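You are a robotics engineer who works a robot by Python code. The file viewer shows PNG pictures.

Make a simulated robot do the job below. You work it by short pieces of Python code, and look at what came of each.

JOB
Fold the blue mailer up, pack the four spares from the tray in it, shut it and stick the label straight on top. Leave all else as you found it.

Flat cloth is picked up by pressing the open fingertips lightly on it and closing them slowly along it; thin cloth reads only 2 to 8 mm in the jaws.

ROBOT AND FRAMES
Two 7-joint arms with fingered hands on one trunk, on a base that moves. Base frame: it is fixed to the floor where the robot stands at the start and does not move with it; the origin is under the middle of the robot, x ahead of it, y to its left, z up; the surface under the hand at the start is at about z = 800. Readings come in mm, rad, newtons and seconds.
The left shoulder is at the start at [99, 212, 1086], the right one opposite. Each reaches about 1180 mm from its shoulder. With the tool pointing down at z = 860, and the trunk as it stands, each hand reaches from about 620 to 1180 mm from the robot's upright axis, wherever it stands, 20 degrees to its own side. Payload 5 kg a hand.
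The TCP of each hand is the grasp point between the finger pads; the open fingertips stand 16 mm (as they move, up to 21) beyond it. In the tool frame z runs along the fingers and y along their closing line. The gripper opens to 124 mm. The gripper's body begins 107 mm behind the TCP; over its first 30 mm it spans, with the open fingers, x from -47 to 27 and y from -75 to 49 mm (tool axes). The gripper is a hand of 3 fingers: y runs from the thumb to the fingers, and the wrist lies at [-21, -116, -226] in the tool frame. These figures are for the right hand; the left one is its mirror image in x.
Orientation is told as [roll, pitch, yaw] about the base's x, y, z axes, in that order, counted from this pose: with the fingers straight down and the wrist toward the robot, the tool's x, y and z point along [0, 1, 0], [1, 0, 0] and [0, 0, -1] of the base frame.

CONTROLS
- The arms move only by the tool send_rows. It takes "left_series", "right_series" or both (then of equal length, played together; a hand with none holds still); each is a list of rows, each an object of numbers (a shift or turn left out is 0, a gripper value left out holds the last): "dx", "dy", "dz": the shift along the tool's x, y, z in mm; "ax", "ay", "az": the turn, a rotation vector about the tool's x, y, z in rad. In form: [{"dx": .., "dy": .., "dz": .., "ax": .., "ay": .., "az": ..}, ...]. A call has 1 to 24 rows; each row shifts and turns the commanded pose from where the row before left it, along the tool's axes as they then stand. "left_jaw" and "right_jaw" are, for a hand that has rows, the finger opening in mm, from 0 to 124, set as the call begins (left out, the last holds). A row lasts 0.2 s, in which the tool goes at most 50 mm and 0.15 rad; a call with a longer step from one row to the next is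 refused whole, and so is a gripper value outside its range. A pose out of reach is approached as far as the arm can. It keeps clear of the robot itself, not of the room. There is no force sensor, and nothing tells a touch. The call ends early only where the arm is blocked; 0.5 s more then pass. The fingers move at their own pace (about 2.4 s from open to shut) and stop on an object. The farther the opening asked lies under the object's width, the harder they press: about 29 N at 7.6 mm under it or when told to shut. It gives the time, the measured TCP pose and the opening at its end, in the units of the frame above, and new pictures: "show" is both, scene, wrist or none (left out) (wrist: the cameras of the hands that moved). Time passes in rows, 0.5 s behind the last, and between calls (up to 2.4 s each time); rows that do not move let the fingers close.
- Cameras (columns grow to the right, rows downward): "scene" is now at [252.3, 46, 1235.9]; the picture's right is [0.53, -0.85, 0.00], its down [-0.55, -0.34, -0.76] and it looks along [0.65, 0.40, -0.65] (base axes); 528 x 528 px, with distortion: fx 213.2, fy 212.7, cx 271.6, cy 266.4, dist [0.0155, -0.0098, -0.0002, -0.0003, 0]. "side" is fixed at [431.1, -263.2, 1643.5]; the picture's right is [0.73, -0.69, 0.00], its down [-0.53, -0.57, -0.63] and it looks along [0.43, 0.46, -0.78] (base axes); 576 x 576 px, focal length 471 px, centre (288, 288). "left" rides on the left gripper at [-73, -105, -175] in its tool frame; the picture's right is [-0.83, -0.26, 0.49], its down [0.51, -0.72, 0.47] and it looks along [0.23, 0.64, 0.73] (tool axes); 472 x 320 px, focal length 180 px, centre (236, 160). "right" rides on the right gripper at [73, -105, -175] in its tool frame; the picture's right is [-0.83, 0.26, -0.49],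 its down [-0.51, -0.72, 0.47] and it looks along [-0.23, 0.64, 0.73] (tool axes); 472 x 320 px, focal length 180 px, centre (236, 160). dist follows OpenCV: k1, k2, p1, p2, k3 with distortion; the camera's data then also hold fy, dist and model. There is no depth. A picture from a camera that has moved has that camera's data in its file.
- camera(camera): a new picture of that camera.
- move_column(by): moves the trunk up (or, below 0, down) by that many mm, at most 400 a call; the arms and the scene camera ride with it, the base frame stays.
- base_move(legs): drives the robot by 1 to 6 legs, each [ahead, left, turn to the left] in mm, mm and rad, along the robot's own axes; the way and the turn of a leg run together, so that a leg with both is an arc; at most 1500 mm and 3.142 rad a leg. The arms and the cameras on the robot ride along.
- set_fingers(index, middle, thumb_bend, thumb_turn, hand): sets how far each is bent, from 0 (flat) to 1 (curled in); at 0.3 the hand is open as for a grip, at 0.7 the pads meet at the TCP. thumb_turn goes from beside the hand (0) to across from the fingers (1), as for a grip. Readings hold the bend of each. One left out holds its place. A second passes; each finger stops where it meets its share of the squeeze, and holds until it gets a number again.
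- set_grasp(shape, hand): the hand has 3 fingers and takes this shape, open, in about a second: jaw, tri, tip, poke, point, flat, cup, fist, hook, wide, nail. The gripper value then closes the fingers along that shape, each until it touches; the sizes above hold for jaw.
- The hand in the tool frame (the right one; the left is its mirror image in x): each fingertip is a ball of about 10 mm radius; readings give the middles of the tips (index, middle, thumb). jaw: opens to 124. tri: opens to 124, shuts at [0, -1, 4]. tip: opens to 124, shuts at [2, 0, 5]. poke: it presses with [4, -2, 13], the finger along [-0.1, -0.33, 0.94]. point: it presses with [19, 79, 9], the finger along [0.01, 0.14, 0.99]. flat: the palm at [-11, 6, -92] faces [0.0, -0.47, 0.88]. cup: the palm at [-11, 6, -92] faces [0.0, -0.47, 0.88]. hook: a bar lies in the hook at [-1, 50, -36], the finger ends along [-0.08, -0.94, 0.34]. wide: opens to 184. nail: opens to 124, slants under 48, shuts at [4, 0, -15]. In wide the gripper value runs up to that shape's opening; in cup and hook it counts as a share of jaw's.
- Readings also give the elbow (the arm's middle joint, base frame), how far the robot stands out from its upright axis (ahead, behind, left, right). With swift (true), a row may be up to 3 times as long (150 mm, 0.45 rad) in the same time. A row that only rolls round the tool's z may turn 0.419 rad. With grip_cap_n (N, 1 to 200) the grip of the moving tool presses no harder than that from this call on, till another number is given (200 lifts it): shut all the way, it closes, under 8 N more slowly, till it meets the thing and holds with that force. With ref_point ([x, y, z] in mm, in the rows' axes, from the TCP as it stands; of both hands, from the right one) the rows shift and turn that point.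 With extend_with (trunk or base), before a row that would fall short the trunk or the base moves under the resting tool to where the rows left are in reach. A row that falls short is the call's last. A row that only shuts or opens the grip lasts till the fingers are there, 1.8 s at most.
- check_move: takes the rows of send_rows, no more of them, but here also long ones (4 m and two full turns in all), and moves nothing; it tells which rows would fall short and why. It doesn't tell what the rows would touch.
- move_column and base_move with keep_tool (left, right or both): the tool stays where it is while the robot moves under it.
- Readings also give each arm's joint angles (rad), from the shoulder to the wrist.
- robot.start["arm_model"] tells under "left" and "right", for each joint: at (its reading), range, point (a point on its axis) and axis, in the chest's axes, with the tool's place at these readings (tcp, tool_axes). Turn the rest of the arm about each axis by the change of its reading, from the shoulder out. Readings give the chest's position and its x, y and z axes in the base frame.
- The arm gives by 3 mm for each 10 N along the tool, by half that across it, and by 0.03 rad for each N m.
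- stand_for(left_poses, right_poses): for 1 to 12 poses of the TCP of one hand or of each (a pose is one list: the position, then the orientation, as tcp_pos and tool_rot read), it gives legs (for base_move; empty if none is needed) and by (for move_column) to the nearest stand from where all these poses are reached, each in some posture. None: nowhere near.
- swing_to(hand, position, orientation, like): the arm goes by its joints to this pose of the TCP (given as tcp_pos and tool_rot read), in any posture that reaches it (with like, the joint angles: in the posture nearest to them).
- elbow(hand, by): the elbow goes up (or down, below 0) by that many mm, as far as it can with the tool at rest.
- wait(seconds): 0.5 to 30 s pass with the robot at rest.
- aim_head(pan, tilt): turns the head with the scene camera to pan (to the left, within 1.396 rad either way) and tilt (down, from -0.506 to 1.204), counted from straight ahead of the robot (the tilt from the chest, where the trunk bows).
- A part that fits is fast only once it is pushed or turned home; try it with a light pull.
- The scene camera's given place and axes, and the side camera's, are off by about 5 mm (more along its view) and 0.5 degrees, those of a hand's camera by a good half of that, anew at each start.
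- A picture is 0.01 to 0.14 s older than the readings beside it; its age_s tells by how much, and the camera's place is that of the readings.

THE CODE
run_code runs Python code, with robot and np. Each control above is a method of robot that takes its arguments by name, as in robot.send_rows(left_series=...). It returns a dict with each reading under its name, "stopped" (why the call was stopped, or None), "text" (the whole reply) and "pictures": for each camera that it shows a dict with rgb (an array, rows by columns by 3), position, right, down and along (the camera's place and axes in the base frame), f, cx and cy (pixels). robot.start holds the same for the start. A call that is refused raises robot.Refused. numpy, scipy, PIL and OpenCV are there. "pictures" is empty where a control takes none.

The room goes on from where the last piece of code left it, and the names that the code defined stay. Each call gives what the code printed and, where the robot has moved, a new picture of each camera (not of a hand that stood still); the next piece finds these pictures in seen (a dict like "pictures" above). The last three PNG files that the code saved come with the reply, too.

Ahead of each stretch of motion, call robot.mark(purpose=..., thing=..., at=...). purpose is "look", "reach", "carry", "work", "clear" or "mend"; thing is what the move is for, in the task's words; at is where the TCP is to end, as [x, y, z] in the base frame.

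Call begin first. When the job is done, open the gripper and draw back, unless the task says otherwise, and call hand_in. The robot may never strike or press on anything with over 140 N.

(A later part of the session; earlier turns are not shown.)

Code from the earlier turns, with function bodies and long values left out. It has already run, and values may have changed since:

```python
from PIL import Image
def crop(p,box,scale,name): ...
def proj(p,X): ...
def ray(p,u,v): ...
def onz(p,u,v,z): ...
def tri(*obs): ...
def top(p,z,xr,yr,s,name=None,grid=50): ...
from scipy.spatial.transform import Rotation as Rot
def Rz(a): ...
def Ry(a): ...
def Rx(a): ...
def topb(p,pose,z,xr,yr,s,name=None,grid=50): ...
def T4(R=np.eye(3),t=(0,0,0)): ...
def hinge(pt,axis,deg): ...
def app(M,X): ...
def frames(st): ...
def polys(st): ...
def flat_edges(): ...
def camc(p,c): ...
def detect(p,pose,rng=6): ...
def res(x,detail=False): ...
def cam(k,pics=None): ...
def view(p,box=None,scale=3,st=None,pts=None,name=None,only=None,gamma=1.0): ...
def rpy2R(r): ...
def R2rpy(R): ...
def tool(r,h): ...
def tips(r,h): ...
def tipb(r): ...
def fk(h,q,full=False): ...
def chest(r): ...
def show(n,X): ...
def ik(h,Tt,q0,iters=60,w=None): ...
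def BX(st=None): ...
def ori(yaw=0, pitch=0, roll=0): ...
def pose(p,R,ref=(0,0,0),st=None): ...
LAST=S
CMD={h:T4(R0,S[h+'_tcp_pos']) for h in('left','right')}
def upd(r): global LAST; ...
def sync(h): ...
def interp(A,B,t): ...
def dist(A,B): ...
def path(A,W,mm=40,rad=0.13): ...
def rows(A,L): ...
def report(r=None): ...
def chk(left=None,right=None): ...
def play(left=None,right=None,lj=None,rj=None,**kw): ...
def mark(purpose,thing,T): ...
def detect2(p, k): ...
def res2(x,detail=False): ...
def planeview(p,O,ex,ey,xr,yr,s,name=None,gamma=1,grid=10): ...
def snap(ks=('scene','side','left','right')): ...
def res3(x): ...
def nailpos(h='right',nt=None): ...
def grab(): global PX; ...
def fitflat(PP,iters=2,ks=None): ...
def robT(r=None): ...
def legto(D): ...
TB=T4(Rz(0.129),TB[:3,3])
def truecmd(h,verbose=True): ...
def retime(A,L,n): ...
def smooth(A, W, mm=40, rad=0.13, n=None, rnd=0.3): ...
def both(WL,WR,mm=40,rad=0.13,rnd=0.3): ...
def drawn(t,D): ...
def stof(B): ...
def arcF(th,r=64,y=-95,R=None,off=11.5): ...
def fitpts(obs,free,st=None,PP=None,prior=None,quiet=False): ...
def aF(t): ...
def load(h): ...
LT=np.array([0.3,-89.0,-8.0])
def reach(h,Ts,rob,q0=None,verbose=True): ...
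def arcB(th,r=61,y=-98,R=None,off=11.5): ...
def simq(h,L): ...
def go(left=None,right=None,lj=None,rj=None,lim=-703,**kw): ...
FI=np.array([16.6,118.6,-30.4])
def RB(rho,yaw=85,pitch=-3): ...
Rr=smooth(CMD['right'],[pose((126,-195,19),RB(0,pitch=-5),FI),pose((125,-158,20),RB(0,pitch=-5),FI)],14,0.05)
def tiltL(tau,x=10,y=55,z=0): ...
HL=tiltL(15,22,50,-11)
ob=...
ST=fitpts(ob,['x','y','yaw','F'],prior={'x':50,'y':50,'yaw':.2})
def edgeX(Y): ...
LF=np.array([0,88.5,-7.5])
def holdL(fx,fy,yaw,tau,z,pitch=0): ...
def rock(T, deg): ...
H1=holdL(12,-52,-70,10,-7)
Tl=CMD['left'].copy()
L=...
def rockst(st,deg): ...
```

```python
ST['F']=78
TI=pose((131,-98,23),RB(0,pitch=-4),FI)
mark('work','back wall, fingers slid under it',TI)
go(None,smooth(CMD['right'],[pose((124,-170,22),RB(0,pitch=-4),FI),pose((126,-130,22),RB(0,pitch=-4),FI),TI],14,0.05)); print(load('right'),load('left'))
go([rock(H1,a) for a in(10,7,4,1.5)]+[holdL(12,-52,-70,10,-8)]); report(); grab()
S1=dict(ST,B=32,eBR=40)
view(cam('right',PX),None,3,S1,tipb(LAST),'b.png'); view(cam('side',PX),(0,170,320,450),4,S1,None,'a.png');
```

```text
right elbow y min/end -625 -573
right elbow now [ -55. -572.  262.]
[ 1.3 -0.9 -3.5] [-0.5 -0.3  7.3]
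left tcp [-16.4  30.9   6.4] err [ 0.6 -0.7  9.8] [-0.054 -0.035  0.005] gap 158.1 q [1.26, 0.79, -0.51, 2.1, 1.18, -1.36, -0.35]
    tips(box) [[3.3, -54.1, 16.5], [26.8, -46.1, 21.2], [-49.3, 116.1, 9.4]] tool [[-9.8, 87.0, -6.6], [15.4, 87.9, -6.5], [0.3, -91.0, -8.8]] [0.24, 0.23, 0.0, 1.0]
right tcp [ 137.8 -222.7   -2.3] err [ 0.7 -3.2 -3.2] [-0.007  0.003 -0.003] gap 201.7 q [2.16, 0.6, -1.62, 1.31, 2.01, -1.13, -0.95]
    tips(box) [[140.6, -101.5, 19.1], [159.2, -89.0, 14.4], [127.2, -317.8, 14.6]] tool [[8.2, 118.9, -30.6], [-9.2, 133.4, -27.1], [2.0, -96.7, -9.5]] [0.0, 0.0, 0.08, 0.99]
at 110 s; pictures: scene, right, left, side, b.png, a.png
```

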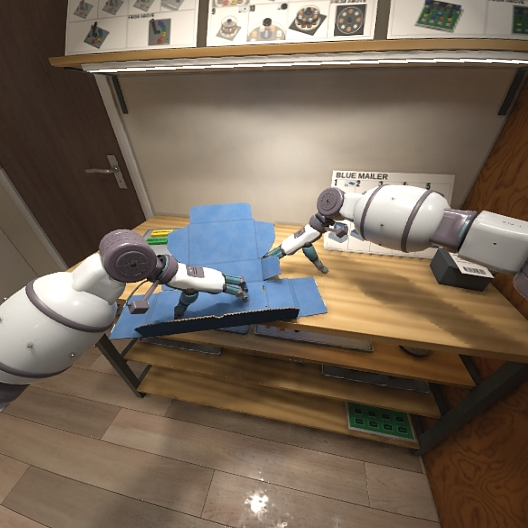

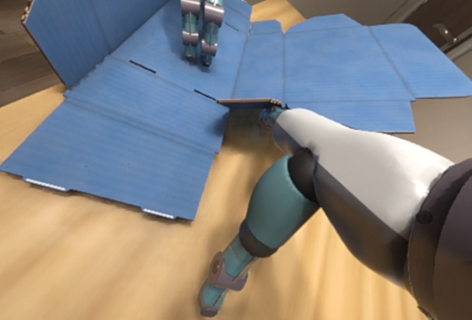

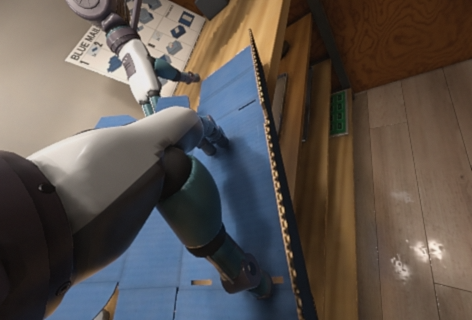

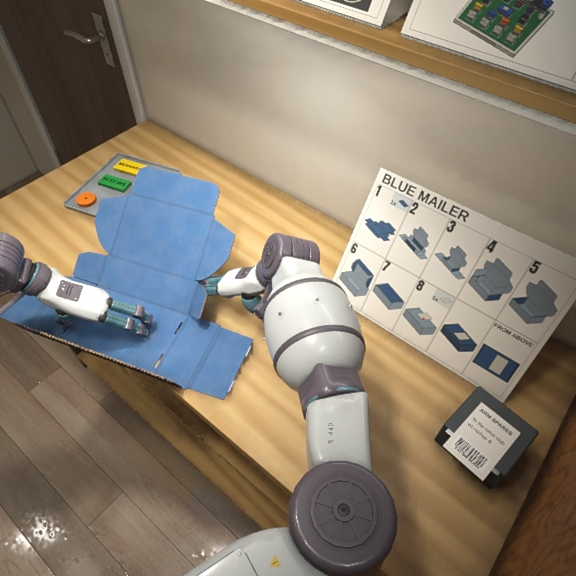

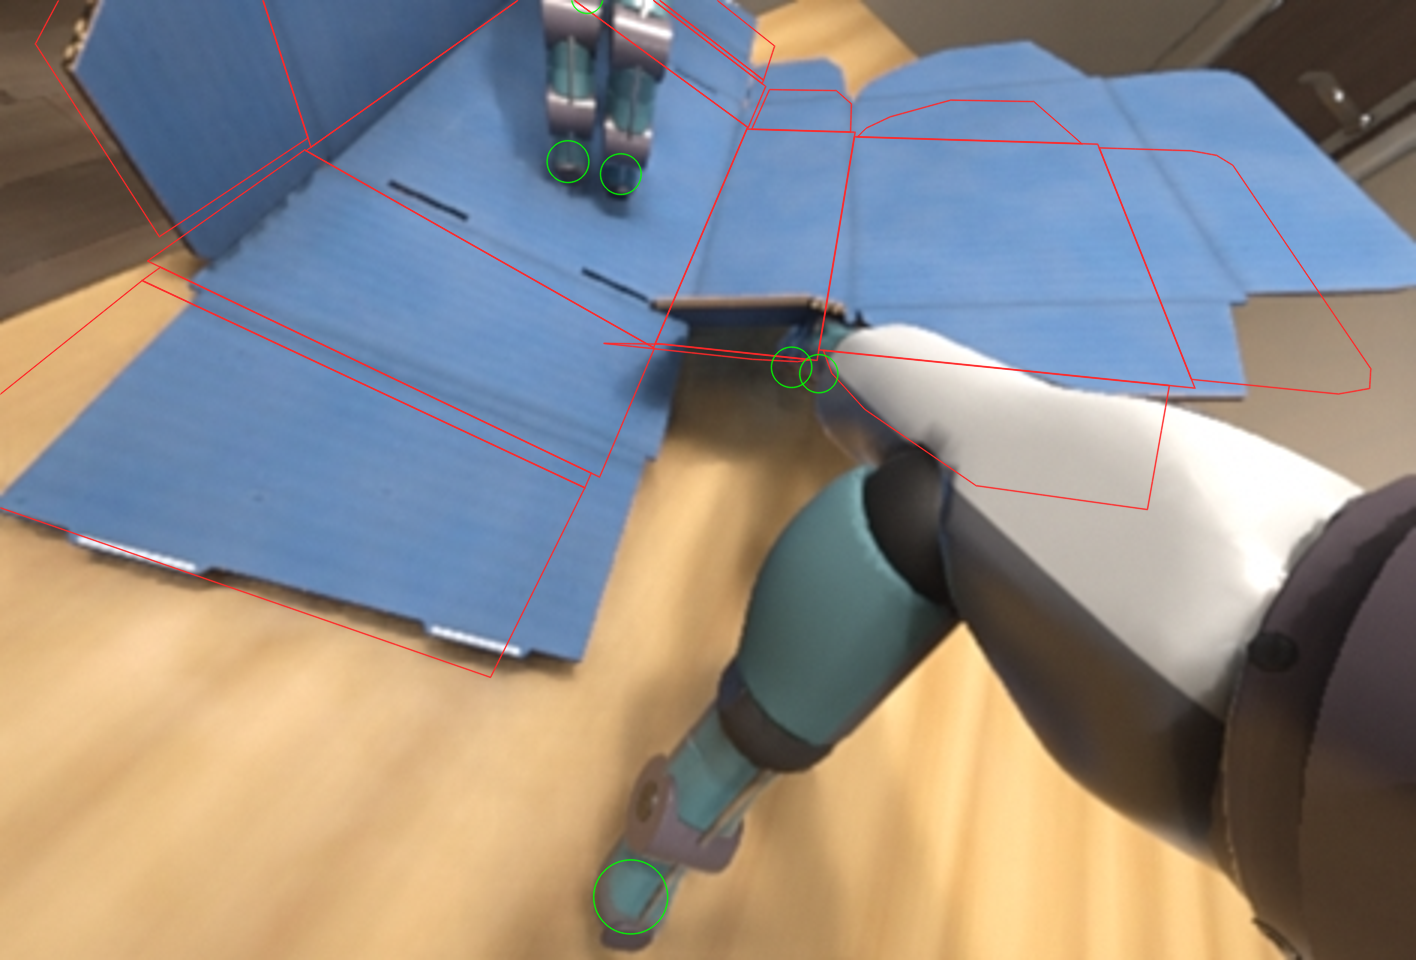

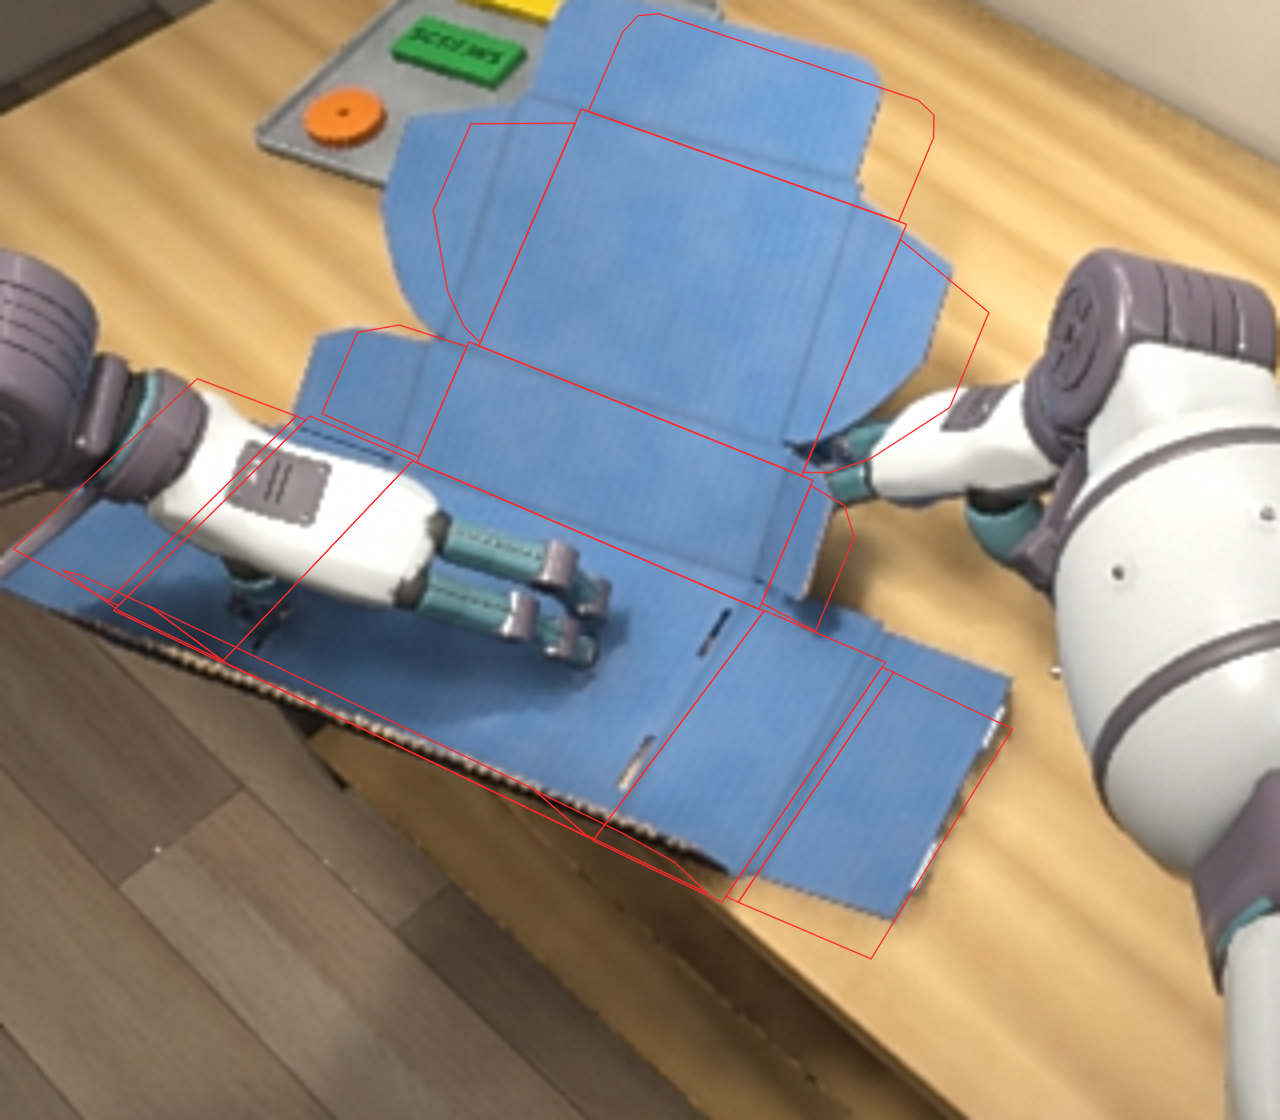

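```python
def so(u,v,box=(0,170),s=4): return (box[0]+u/s,box[1]+v/s)
ob=[('right',(580/3,660/3),'iR',(70.5,-276)),('right',(429/3,200/3),'base',(-40.5,-114)),('right',(616/3,286/3),'base',(40.5,-114)),('right',(655/3,459/3),'oR',(77,-195.7)),('right',(1245/3,300/3),'lid',(302,-109)),('right',(1104/3,78/3),'lid',(302,109)),('right',(855/3,102/3),'B',(152,112)),('right',(655/3,303/3),'eBR',(81,-188.6)),('right',(810/3,302/3),'eBR',(133,-188.6)),
('side',so(1011,679),'iR',(70.5,-276)),('side',so(892,918),'iR',(-70.5,-276)),('side',so(714,633),'base',(40.5,-114)),('side',so(636,763),'base',(-40.5,-114)),('side',so(952,266),'dR',(272,-174.4)),('side',so(407,118),'dL',(272,174.4)),('side',so(316,340),'eBL',(133,188.6)),('side',so(786,442),'B',(152,-112)),('side',so(807,597),'eBR',(81,-188.6)),('left',(203,282),'base',(40.5,114))]
S1=fitpts(ob,['x','y','z','yaw','pitch','roll','B','lid','eBR'],dict(ST,B=32,eBR=40),prior={'x':20,'y':20,'yaw':.2,'z':10,'pitch':.2,'roll':.2})
ST=S1; print('edge X at Y -276,-119,0,119,276:',[round(edgeX(y)) for y in(-276,-119,0,119,276)]); report()
view(cam('right',PX),None,3,S1,tipb(LAST),'b.png'); view(cam('side',PX),(0,170,320,450),4,S1,None,'a.png');
```

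```text
{'x': 567.762, 'y': 389.812, 'z': 805.247, 'yaw': 0.441, 'pitch': -0.074, 'roll': -0.027, 'B': 30.065, 'lid': 2.637, 'eBR': 43.961} res [-0.3, 0.5, -0.1, 0.6, -0.5, -0.0, -0.6, -0.7, 0.1, 0.1, -1.0, 0.1, -1.4, 0.5, -0.7, 0.0, -0.3, 0.5, 0.6, -1.1, 1.0, -0.2, -0.4, -0.5, -0.2, -0.7, -0.8, -1.7, -0.3, -1.1, 0.2, -0.8, -0.7, 0.2, -1.9, -1.1, -2.3, -0.1]
edge X at Y -276,-119,0,119,276: [-118, -67, -29, 10, 60]
left tcp [-13.9  29.    6.4] err [ 0.5 -0.8  9.8] [-0.057 -0.031  0.005] gap 158.1 q [1.26, 0.79, -0.51, 2.1, 1.18, -1.36, -0.35]
    tips(box) [[-1.0, -57.2, 16.5], [23.0, -51.1, 21.2], [-39.9, 116.6, 9.4]] tool [[-9.8, 87.0, -6.6], [15.4, 87.9, -6.5], [0.3, -91.0, -8.8]] [0.24, 0.23, 0.0, 1.0]
right tcp [ 119.6 -236.    -2.3] err [ 0.5 -3.3 -3.2] [-0.007  0.003 -0.003] gap 201.7 q [2.16, 0.6, -1.62, 1.31, 2.01, -1.13, -0.95]
    tips(box) [[132.1, -115.5, 19.1], [151.6, -104.4, 14.4], [101.5, -330.0, 14.6]] tool [[8.2, 118.9, -30.6], [-9.2, 133.4, -27.1], [2.0, -96.7, -9.5]] [0.0, 0.0, 0.08, 0.99]
at 110 s; pictures: b.png, a.png
```

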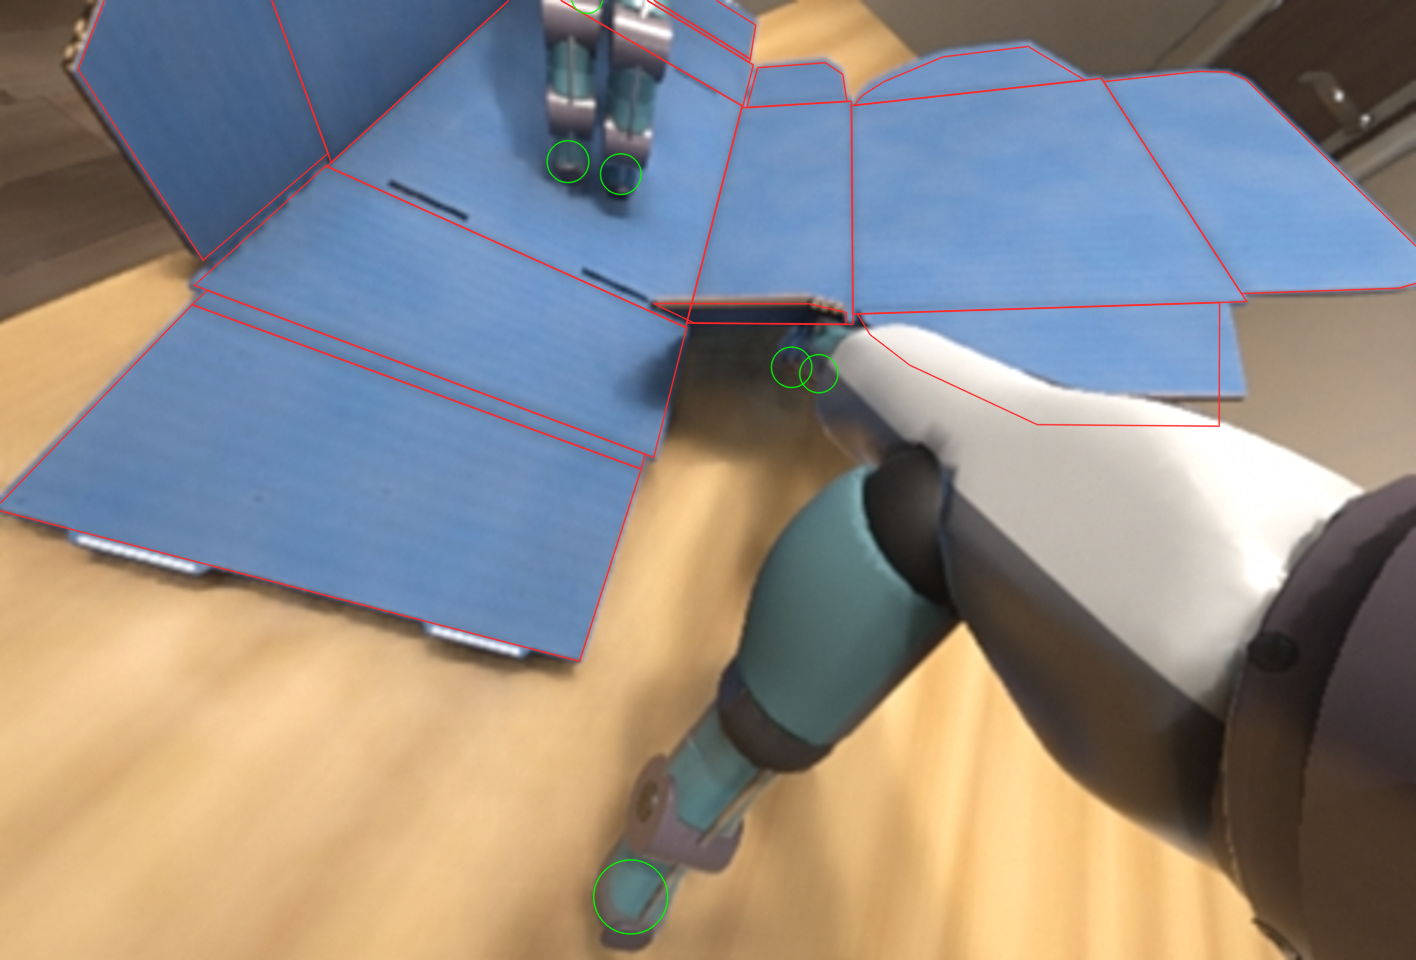

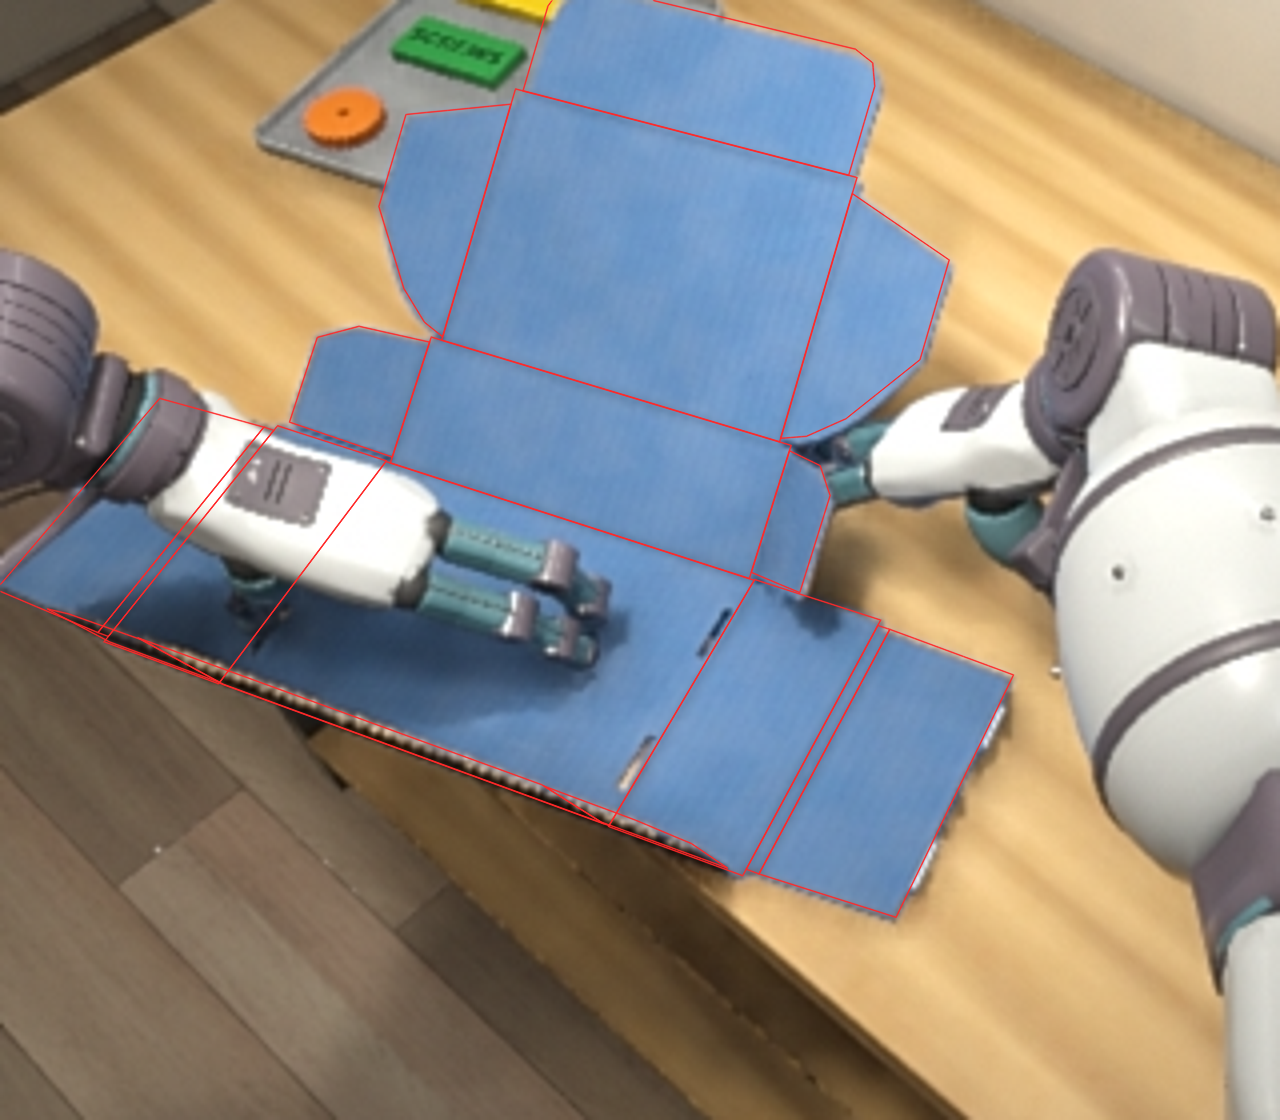

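```python
ST.update(z=802.0,pitch=0,roll=0)
print(np.round(app(np.linalg.inv(BX())@CMD['left'],LF),1))
fx,fy=7,-54
L=[holdL(fx,fy,-75,10,-8,-3),holdL(fx,fy,-81,11,-7,-6),holdL(fx,fy,-88,13,-7,-6),holdL(fx,fy,-94,14,-7,-6),holdL(fx,fy,-98,15,-8,-4),holdL(fx,fy,-98,15,-10,-2),holdL(fx,fy,-98,15,-12,-1)]
mark('work','floor of the blue mailer, held down',L[-1])
go(L); report()
FI=np.array([12,119,-30.5])
def aB(t,y=-98,r=60): return arcB(t,r,y,RB(float(np.clip((t-35)*1.3,0,50)),83,-4))
mark('work','back wall, folded up',aB(85))
go(None,[aB(30,-108),aB(35,-102),aB(41,-98),aB(47),aB(53),aB(59)]); report(); grab()
S1=dict(ST,B=58,eBR=35)
view(cam('right',PX),None,3,S1,tipb(LAST),'b.png'); view(cam('side',PX),(0,170,320,450),4,S1,None,'a.png');
```

```text
[  7.8 -55.9   4. ]
left tcp [20.7 32.7  3.9] err [-0.2 -0.9  9.7] [-0.029 -0.003  0.003] gap 158.2 q [1.36, 0.76, -0.56, 1.93, 1.41, -1.42, -0.86]
    tips(box) [[-0.9, -56.0, 11.4], [21.7, -59.4, 14.9], [30.7, 120.8, 11.1]] tool [[-7.6, 90.8, -8.8], [15.3, 91.3, -6.1], [0.5, -88.6, -8.3]] [0.22, 0.22, 0.0, 1.0]
right tcp [ 120.  -234.3   -0.8] err [ 0.8 -1.6 -1.7] [-0.003  0.002 -0.004] gap 195.7 q [2.16, 0.59, -1.62, 1.31, 2.01, -1.13, -0.94]
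    tips(box) [[120.1, -118.2, 15.0], [165.9, -113.8, 8.0], [101.7, -328.3, 15.7]] tool [[19.7, 112.9, -24.1], [-24.7, 125.6, -18.0], [2.0, -96.7, -9.5]] [0.04, 0.02, 0.08, 0.99]
right elbow y min/end -556 -552
right elbow now [ -48. -553.  271.]
left tcp [20.4 32.9  9.1] err [-0.4 -0.6 14.9] [-0.059 -0.001  0.019] gap 159.1 q [1.35, 0.76, -0.54, 1.93, 1.42, -1.4, -0.85]
    tips(box) [[0.2, -53.0, 17.0], [23.7, -57.7, 24.2], [27.8, 123.0, 12.5]] tool [[-8.6, 87.9, -6.8], [16.3, 90.2, -7.2], [-1.1, -90.1, -7.8]] [0.23, 0.22, 0.0, 1.0]
right tcp [  69.5 -214.4   27.5] err [-0.9 -3.5 -2.3] [-0.009  0.008 -0.017] gap 202.4 q [2.17, 0.55, -1.64, 1.21, 2.23, -1.33, -0.59]
    tips(box) [[121.4, -103.5, 42.7], [141.6, -101.6, 24.0], [36.1, -302.8, 50.2]] tool [[8.7, 119.0, -31.4], [-15.1, 130.9, -24.0], [2.0, -96.7, -9.5]] [0.0, 0.0, 0.08, 0.99]
at 115 s; pictures: scene, right, left, side, b.png, a.png
```

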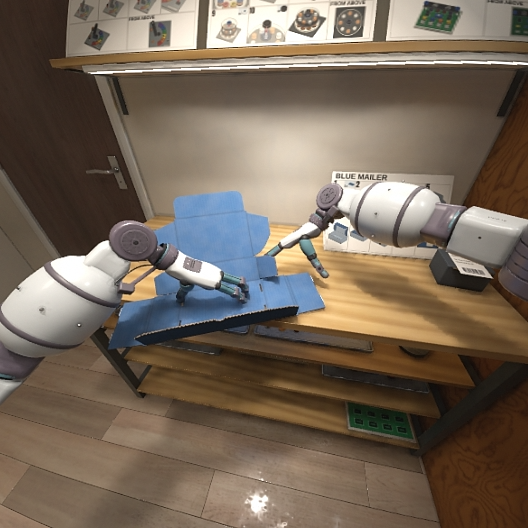

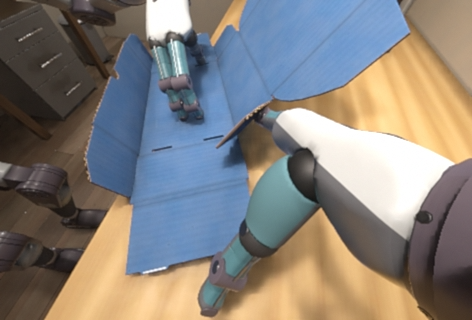

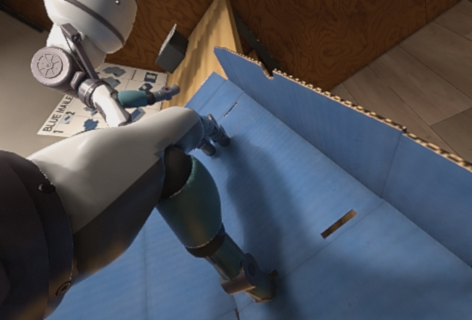

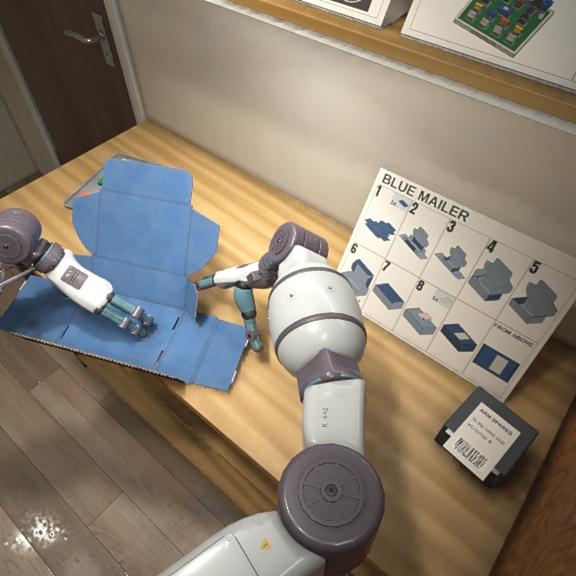

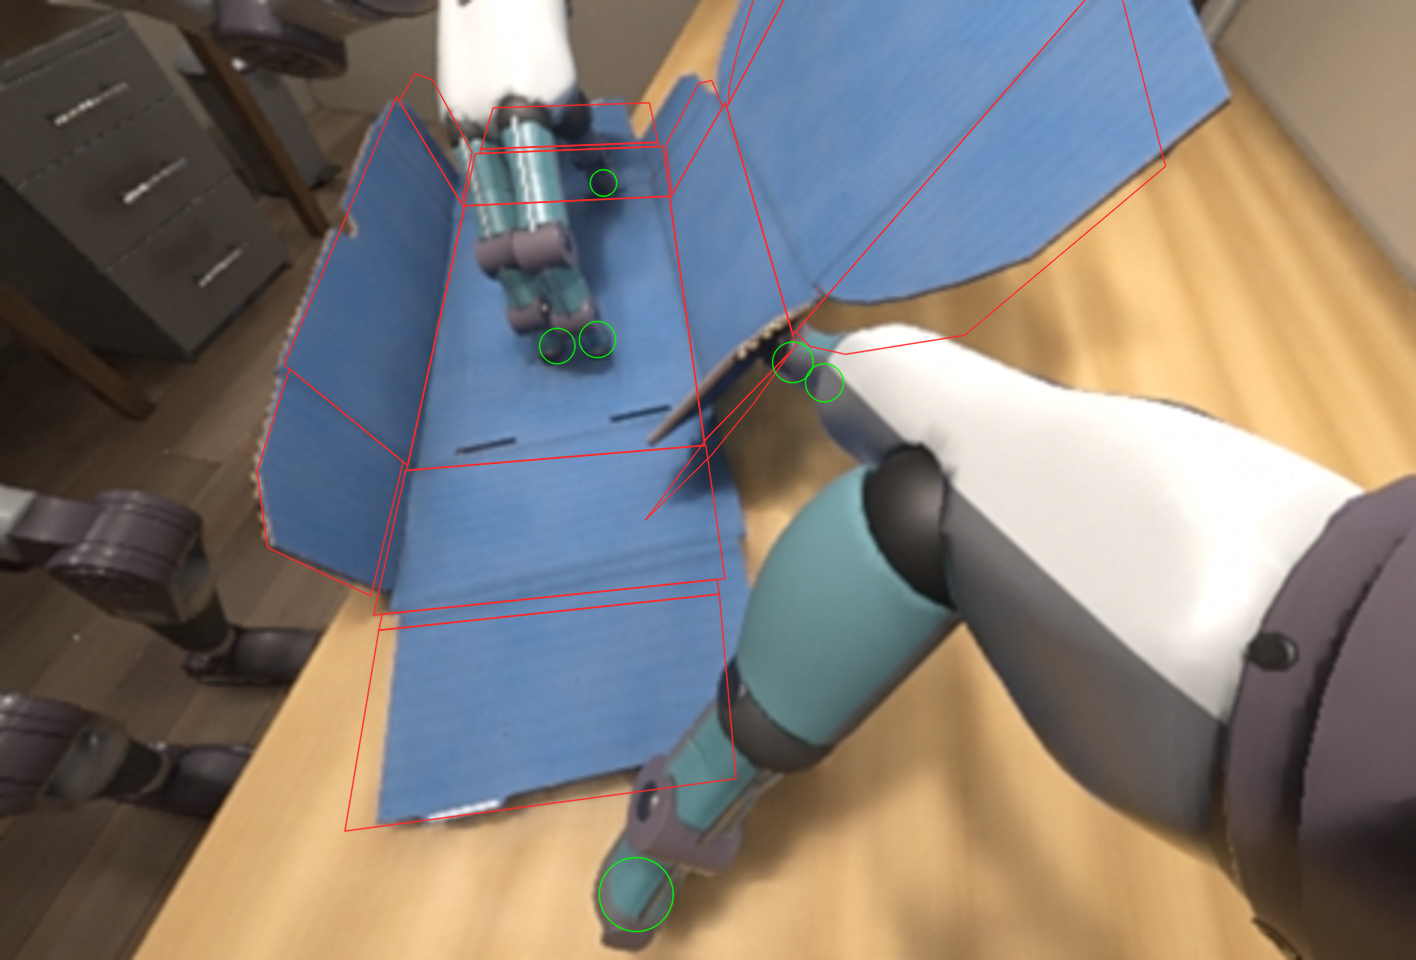

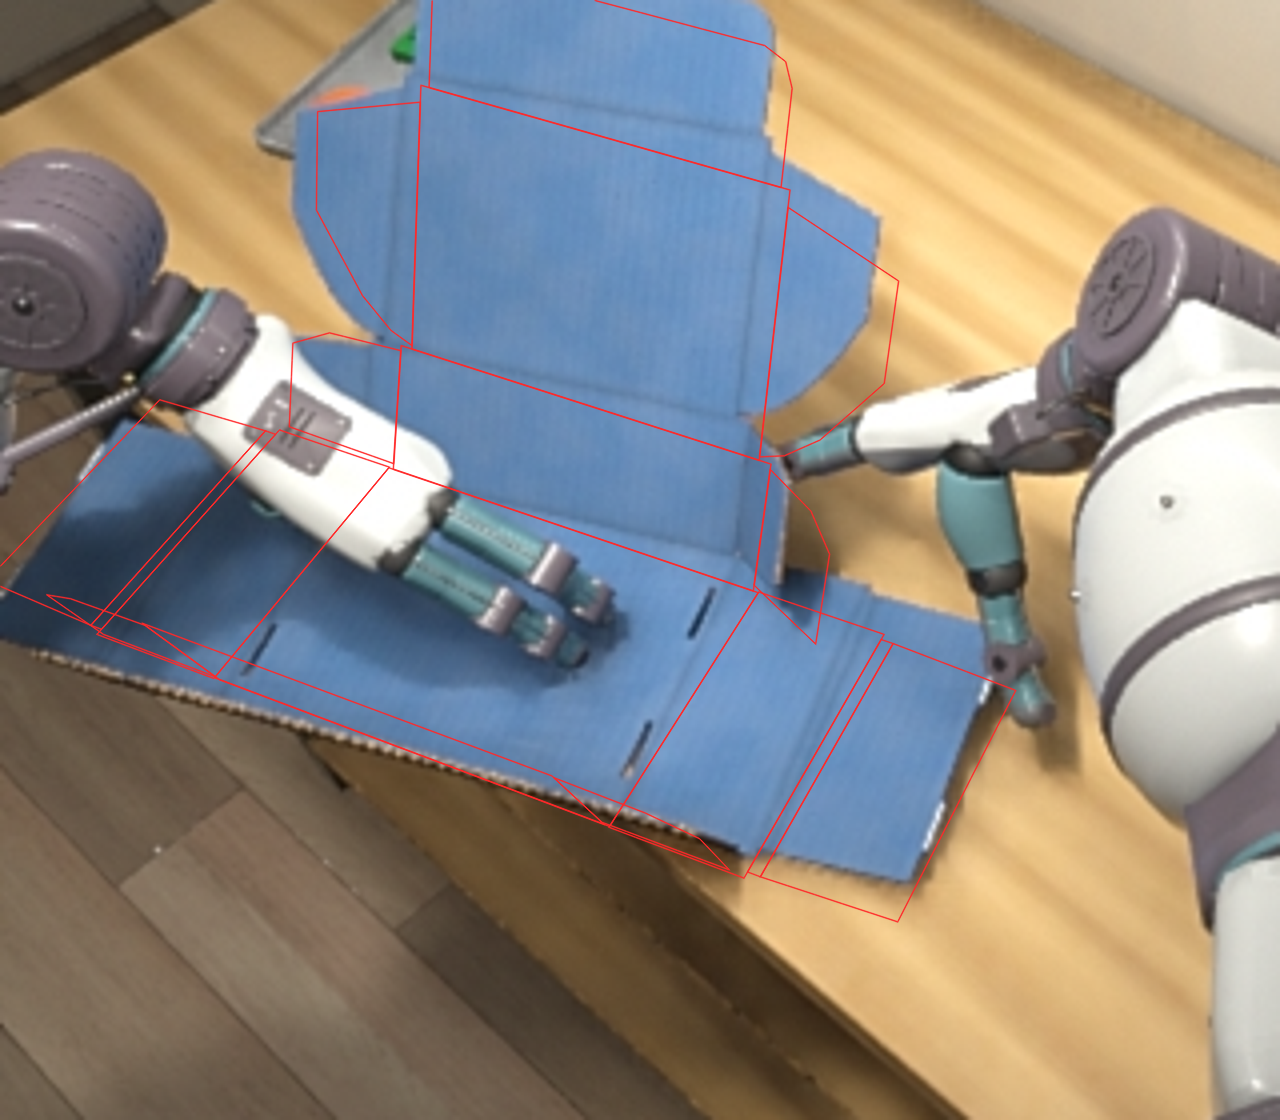

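```python
ob=[('right',(380/3,822/3),'iR',(-70.5,-276)),('right',(486/3,446/3),'base',(-40.5,-114)),('right',(640/3,413/3),'base',(40.5,-114)),('right',(745/3,537/3),'oR',(77,-195.7)),('right',(1230/3,97/3),'dR',(272,-174.4)),('right',(820/3,292/3),'B',(152,-113)),('right',(652/3,442/3),'eBR',(81,-188.6)),('right',(693/3,76/3),'eBL',(133,188.6)),('right',(349/3,218/3),'F',(-151.6,0)),
('side',so(911,883),'iR',(-70.5,-276)),('side',so(701,613),'base',(40.5,-114)),('side',so(638,748),'base',(-40.5,-114)),('side',so(259,649),'base',(-40.5,114)),('side',so(880,217),'dR',(272,-174.4)),('side',so(298,113),'dL',(272,174.4)),('side',so(750,417),'B',(152,-112)),('side',so(378,337),'B',(152,112)),('side',so(125,422),'iL',(70.5,276)),('left',(338,223),'base',(-40.5,114))]
S1=fitpts(ob,['x','y','z','yaw','pitch','roll','B','lid','eBR','F'],dict(ST,B=50,eBR=40),prior={'x':20,'y':20,'yaw':.2,'z':10,'pitch':.2,'roll':.2})
ST=S1; print('edge X at Y -276,-119,0,119,276:',[round(edgeX(y)) for y in(-276,-119,0,119,276)]); report()
view(cam('right',PX),(180,60,360,180),7,S1,tipb(LAST),'b.png',gamma=.7); view(cam('side',PX),(0,170,320,450),4,S1,None,'a.png');
```

```text
{'x': 562.664, 'y': 392.35, 'z': 805.27, 'yaw': 0.517, 'pitch': -0.126, 'roll': -0.05, 'B': 40.651, 'lid': 3.309, 'eBR': 43.596, 'F': 82.656} res [0.4, 0.7, 0.5, 0.3, 0.2, 0.0, -0.2, -1.6, 1.3, -0.2, -0.0, 0.7, -0.1, 0.1, -3.0, 1.0, -0.3, -1.8, -0.1, 0.4, 0.2, 0.6, -0.2, 0.7, -0.5, 0.4, -0.1, 0.6, 0.1, -0.8, -1.4, 1.2, 1.0, 1.5, -1.0, 0.7, -0.3, 2.1]
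edge X at Y -276,-119,0,119,276: [-137, -73, -25, 24, 88]
left tcp [26.1 26.5  9.1] err [-0.5 -0.6 14.9] [-0.059  0.004  0.019] gap 159.1 q [1.35, 0.76, -0.54, 1.93, 1.42, -1.4, -0.85]
    tips(box) [[-0.6, -57.6, 17.0], [22.5, -64.1, 24.2], [40.2, 115.8, 12.5]] tool [[-8.6, 87.9, -6.8], [16.3, 90.2, -7.2], [-1.1, -90.1, -7.8]] [0.23, 0.22, 0.0, 1.0]
right tcp [  56.3 -223.8   27.5] err [-1.2 -3.5 -2.3] [-0.008  0.008 -0.017] gap 202.4 q [2.17, 0.55, -1.64, 1.21, 2.23, -1.33, -0.59]
    tips(box) [[116.4, -117.2, 42.7], [136.7, -116.8, 24.0], [16.3, -309.4, 50.2]] tool [[8.7, 119.0, -31.4], [-15.1, 130.9, -24.0], [2.0, -96.7, -9.5]] [0.0, 0.0, 0.08, 0.99]
at 115 s; pictures: b.png, a.png
```

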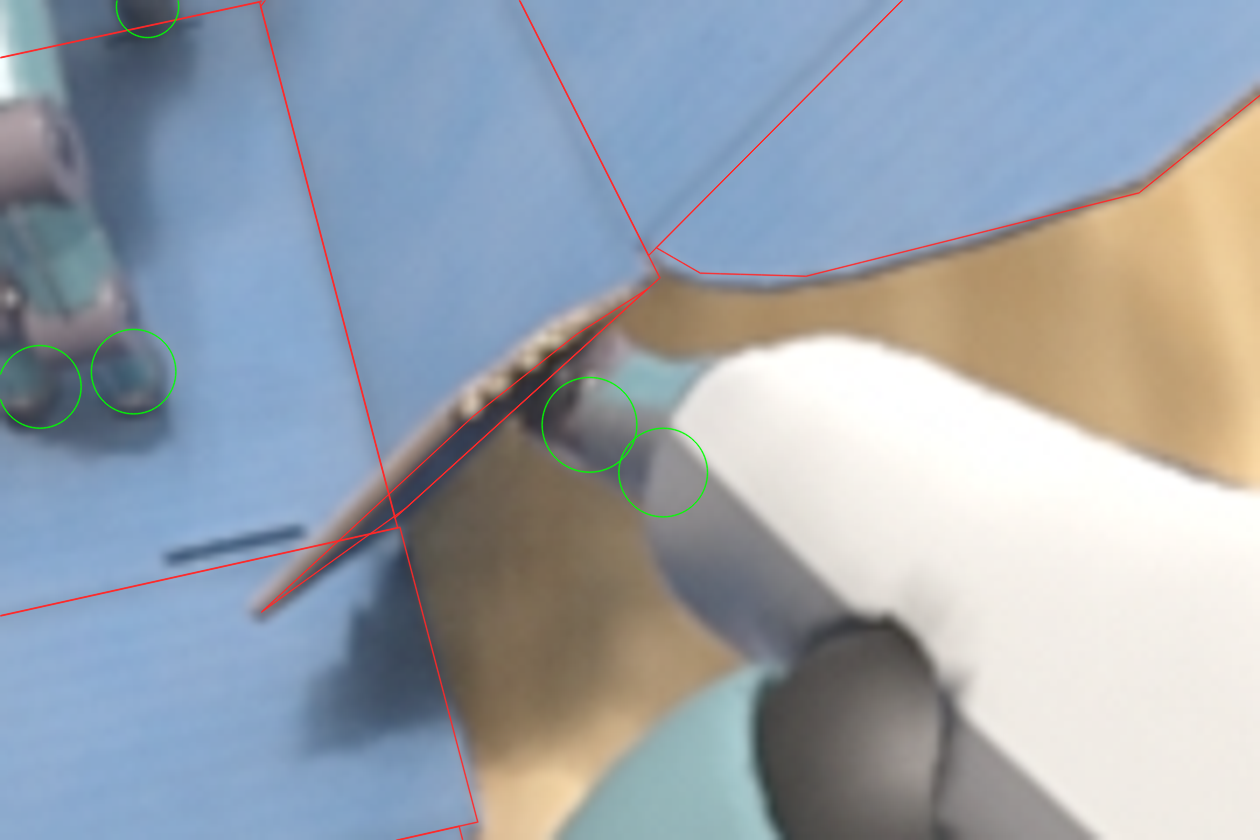

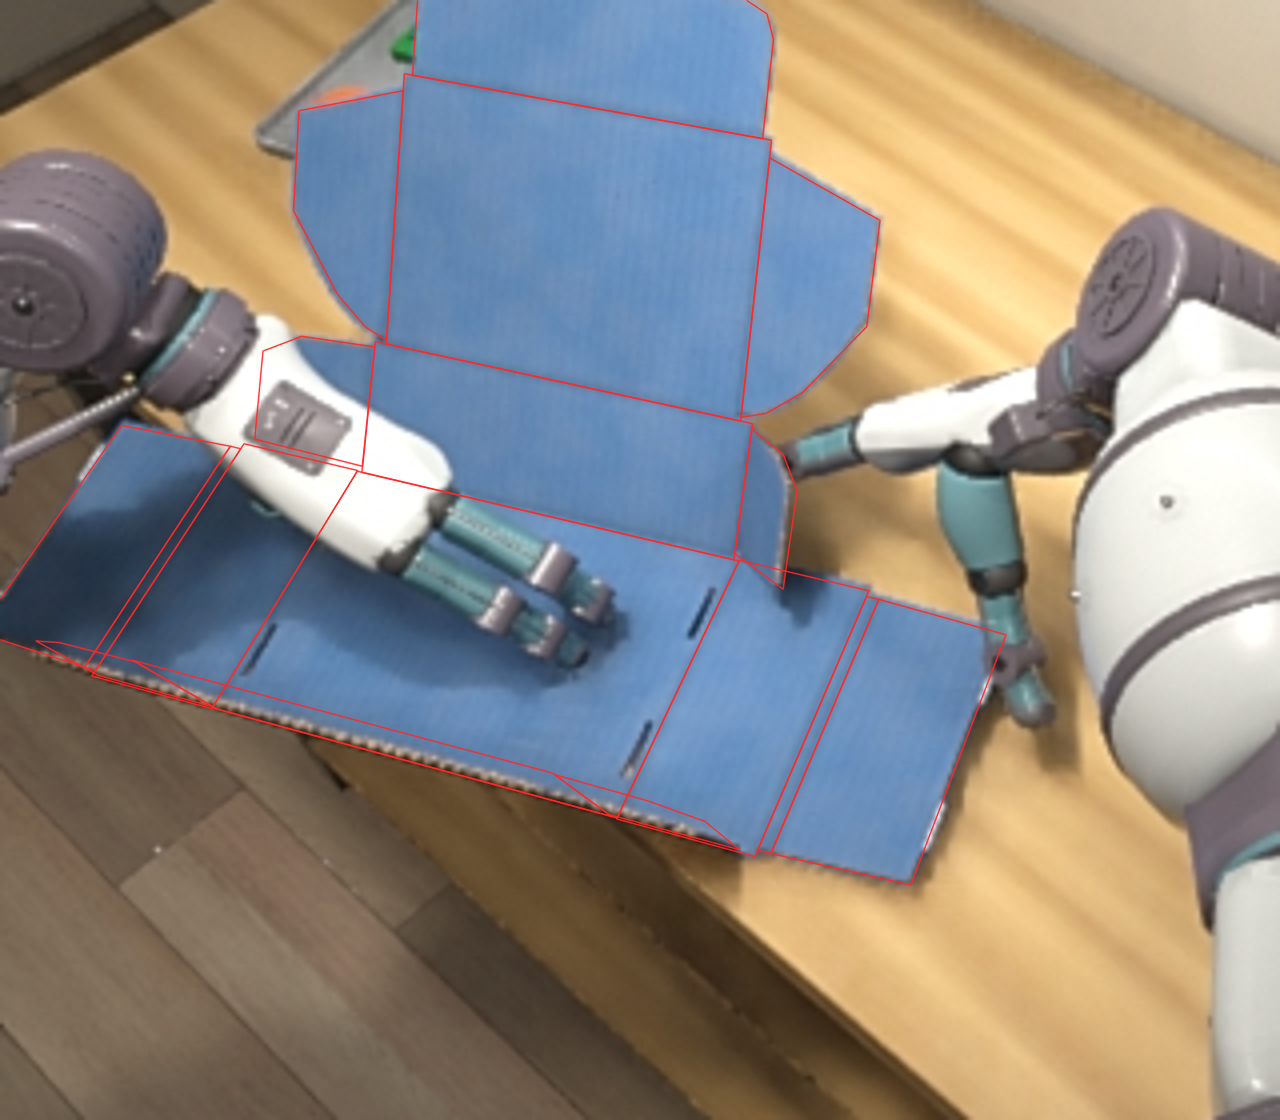

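```python
PX=grab()
print(PX.keys())
report()
```

```text
dict_keys(['scene', 'side', 'left', 'right'])
left tcp [26.1 26.5  9.1] err [-0.5 -0.6 14.9] [-0.059  0.004  0.019] gap 159.1 q [1.35, 0.76, -0.54, 1.93, 1.42, -1.4, -0.85]
    tips(box) [[-0.6, -57.6, 17.0], [22.5, -64.1, 24.2], [40.2, 115.8, 12.5]] tool [[-8.6, 87.9, -6.8], [16.3, 90.2, -7.2], [-1.1, -90.1, -7.8]] [0.23, 0.22, 0.0, 1.0]
right tcp [  56.3 -223.8   27.5] err [-1.2 -3.5 -2.3] [-0.008  0.008 -0.017] gap 202.4 q [2.17, 0.55, -1.64, 1.21, 2.23, -1.33, -0.59]
    tips(box) [[116.4, -117.2, 42.7], [136.7, -116.8, 24.0], [16.3, -309.4, 50.2]] tool [[8.7, 119.0, -31.4], [-15.1, 130.9, -24.0], [2.0, -96.7, -9.5]] [0.0, 0.0, 0.08, 0.99]
at 115 s; pictures: none, as the robot has not moved
```

```python
view(cam('side',PX),None,2,st=ST,name='a.png',pts=tipb(LAST))
view(cam('scene',PX),None,2,st=ST,name='b.png',pts=tipb(LAST))
a=view(cam('left',PX),None,2,st=ST); b=view(cam('right',PX),None,2,st=ST)
Image.fromarray(np.vstack([a,b])).save('c.png')
```

```text
at 115 s; pictures: a.png, b.png, c.png
```

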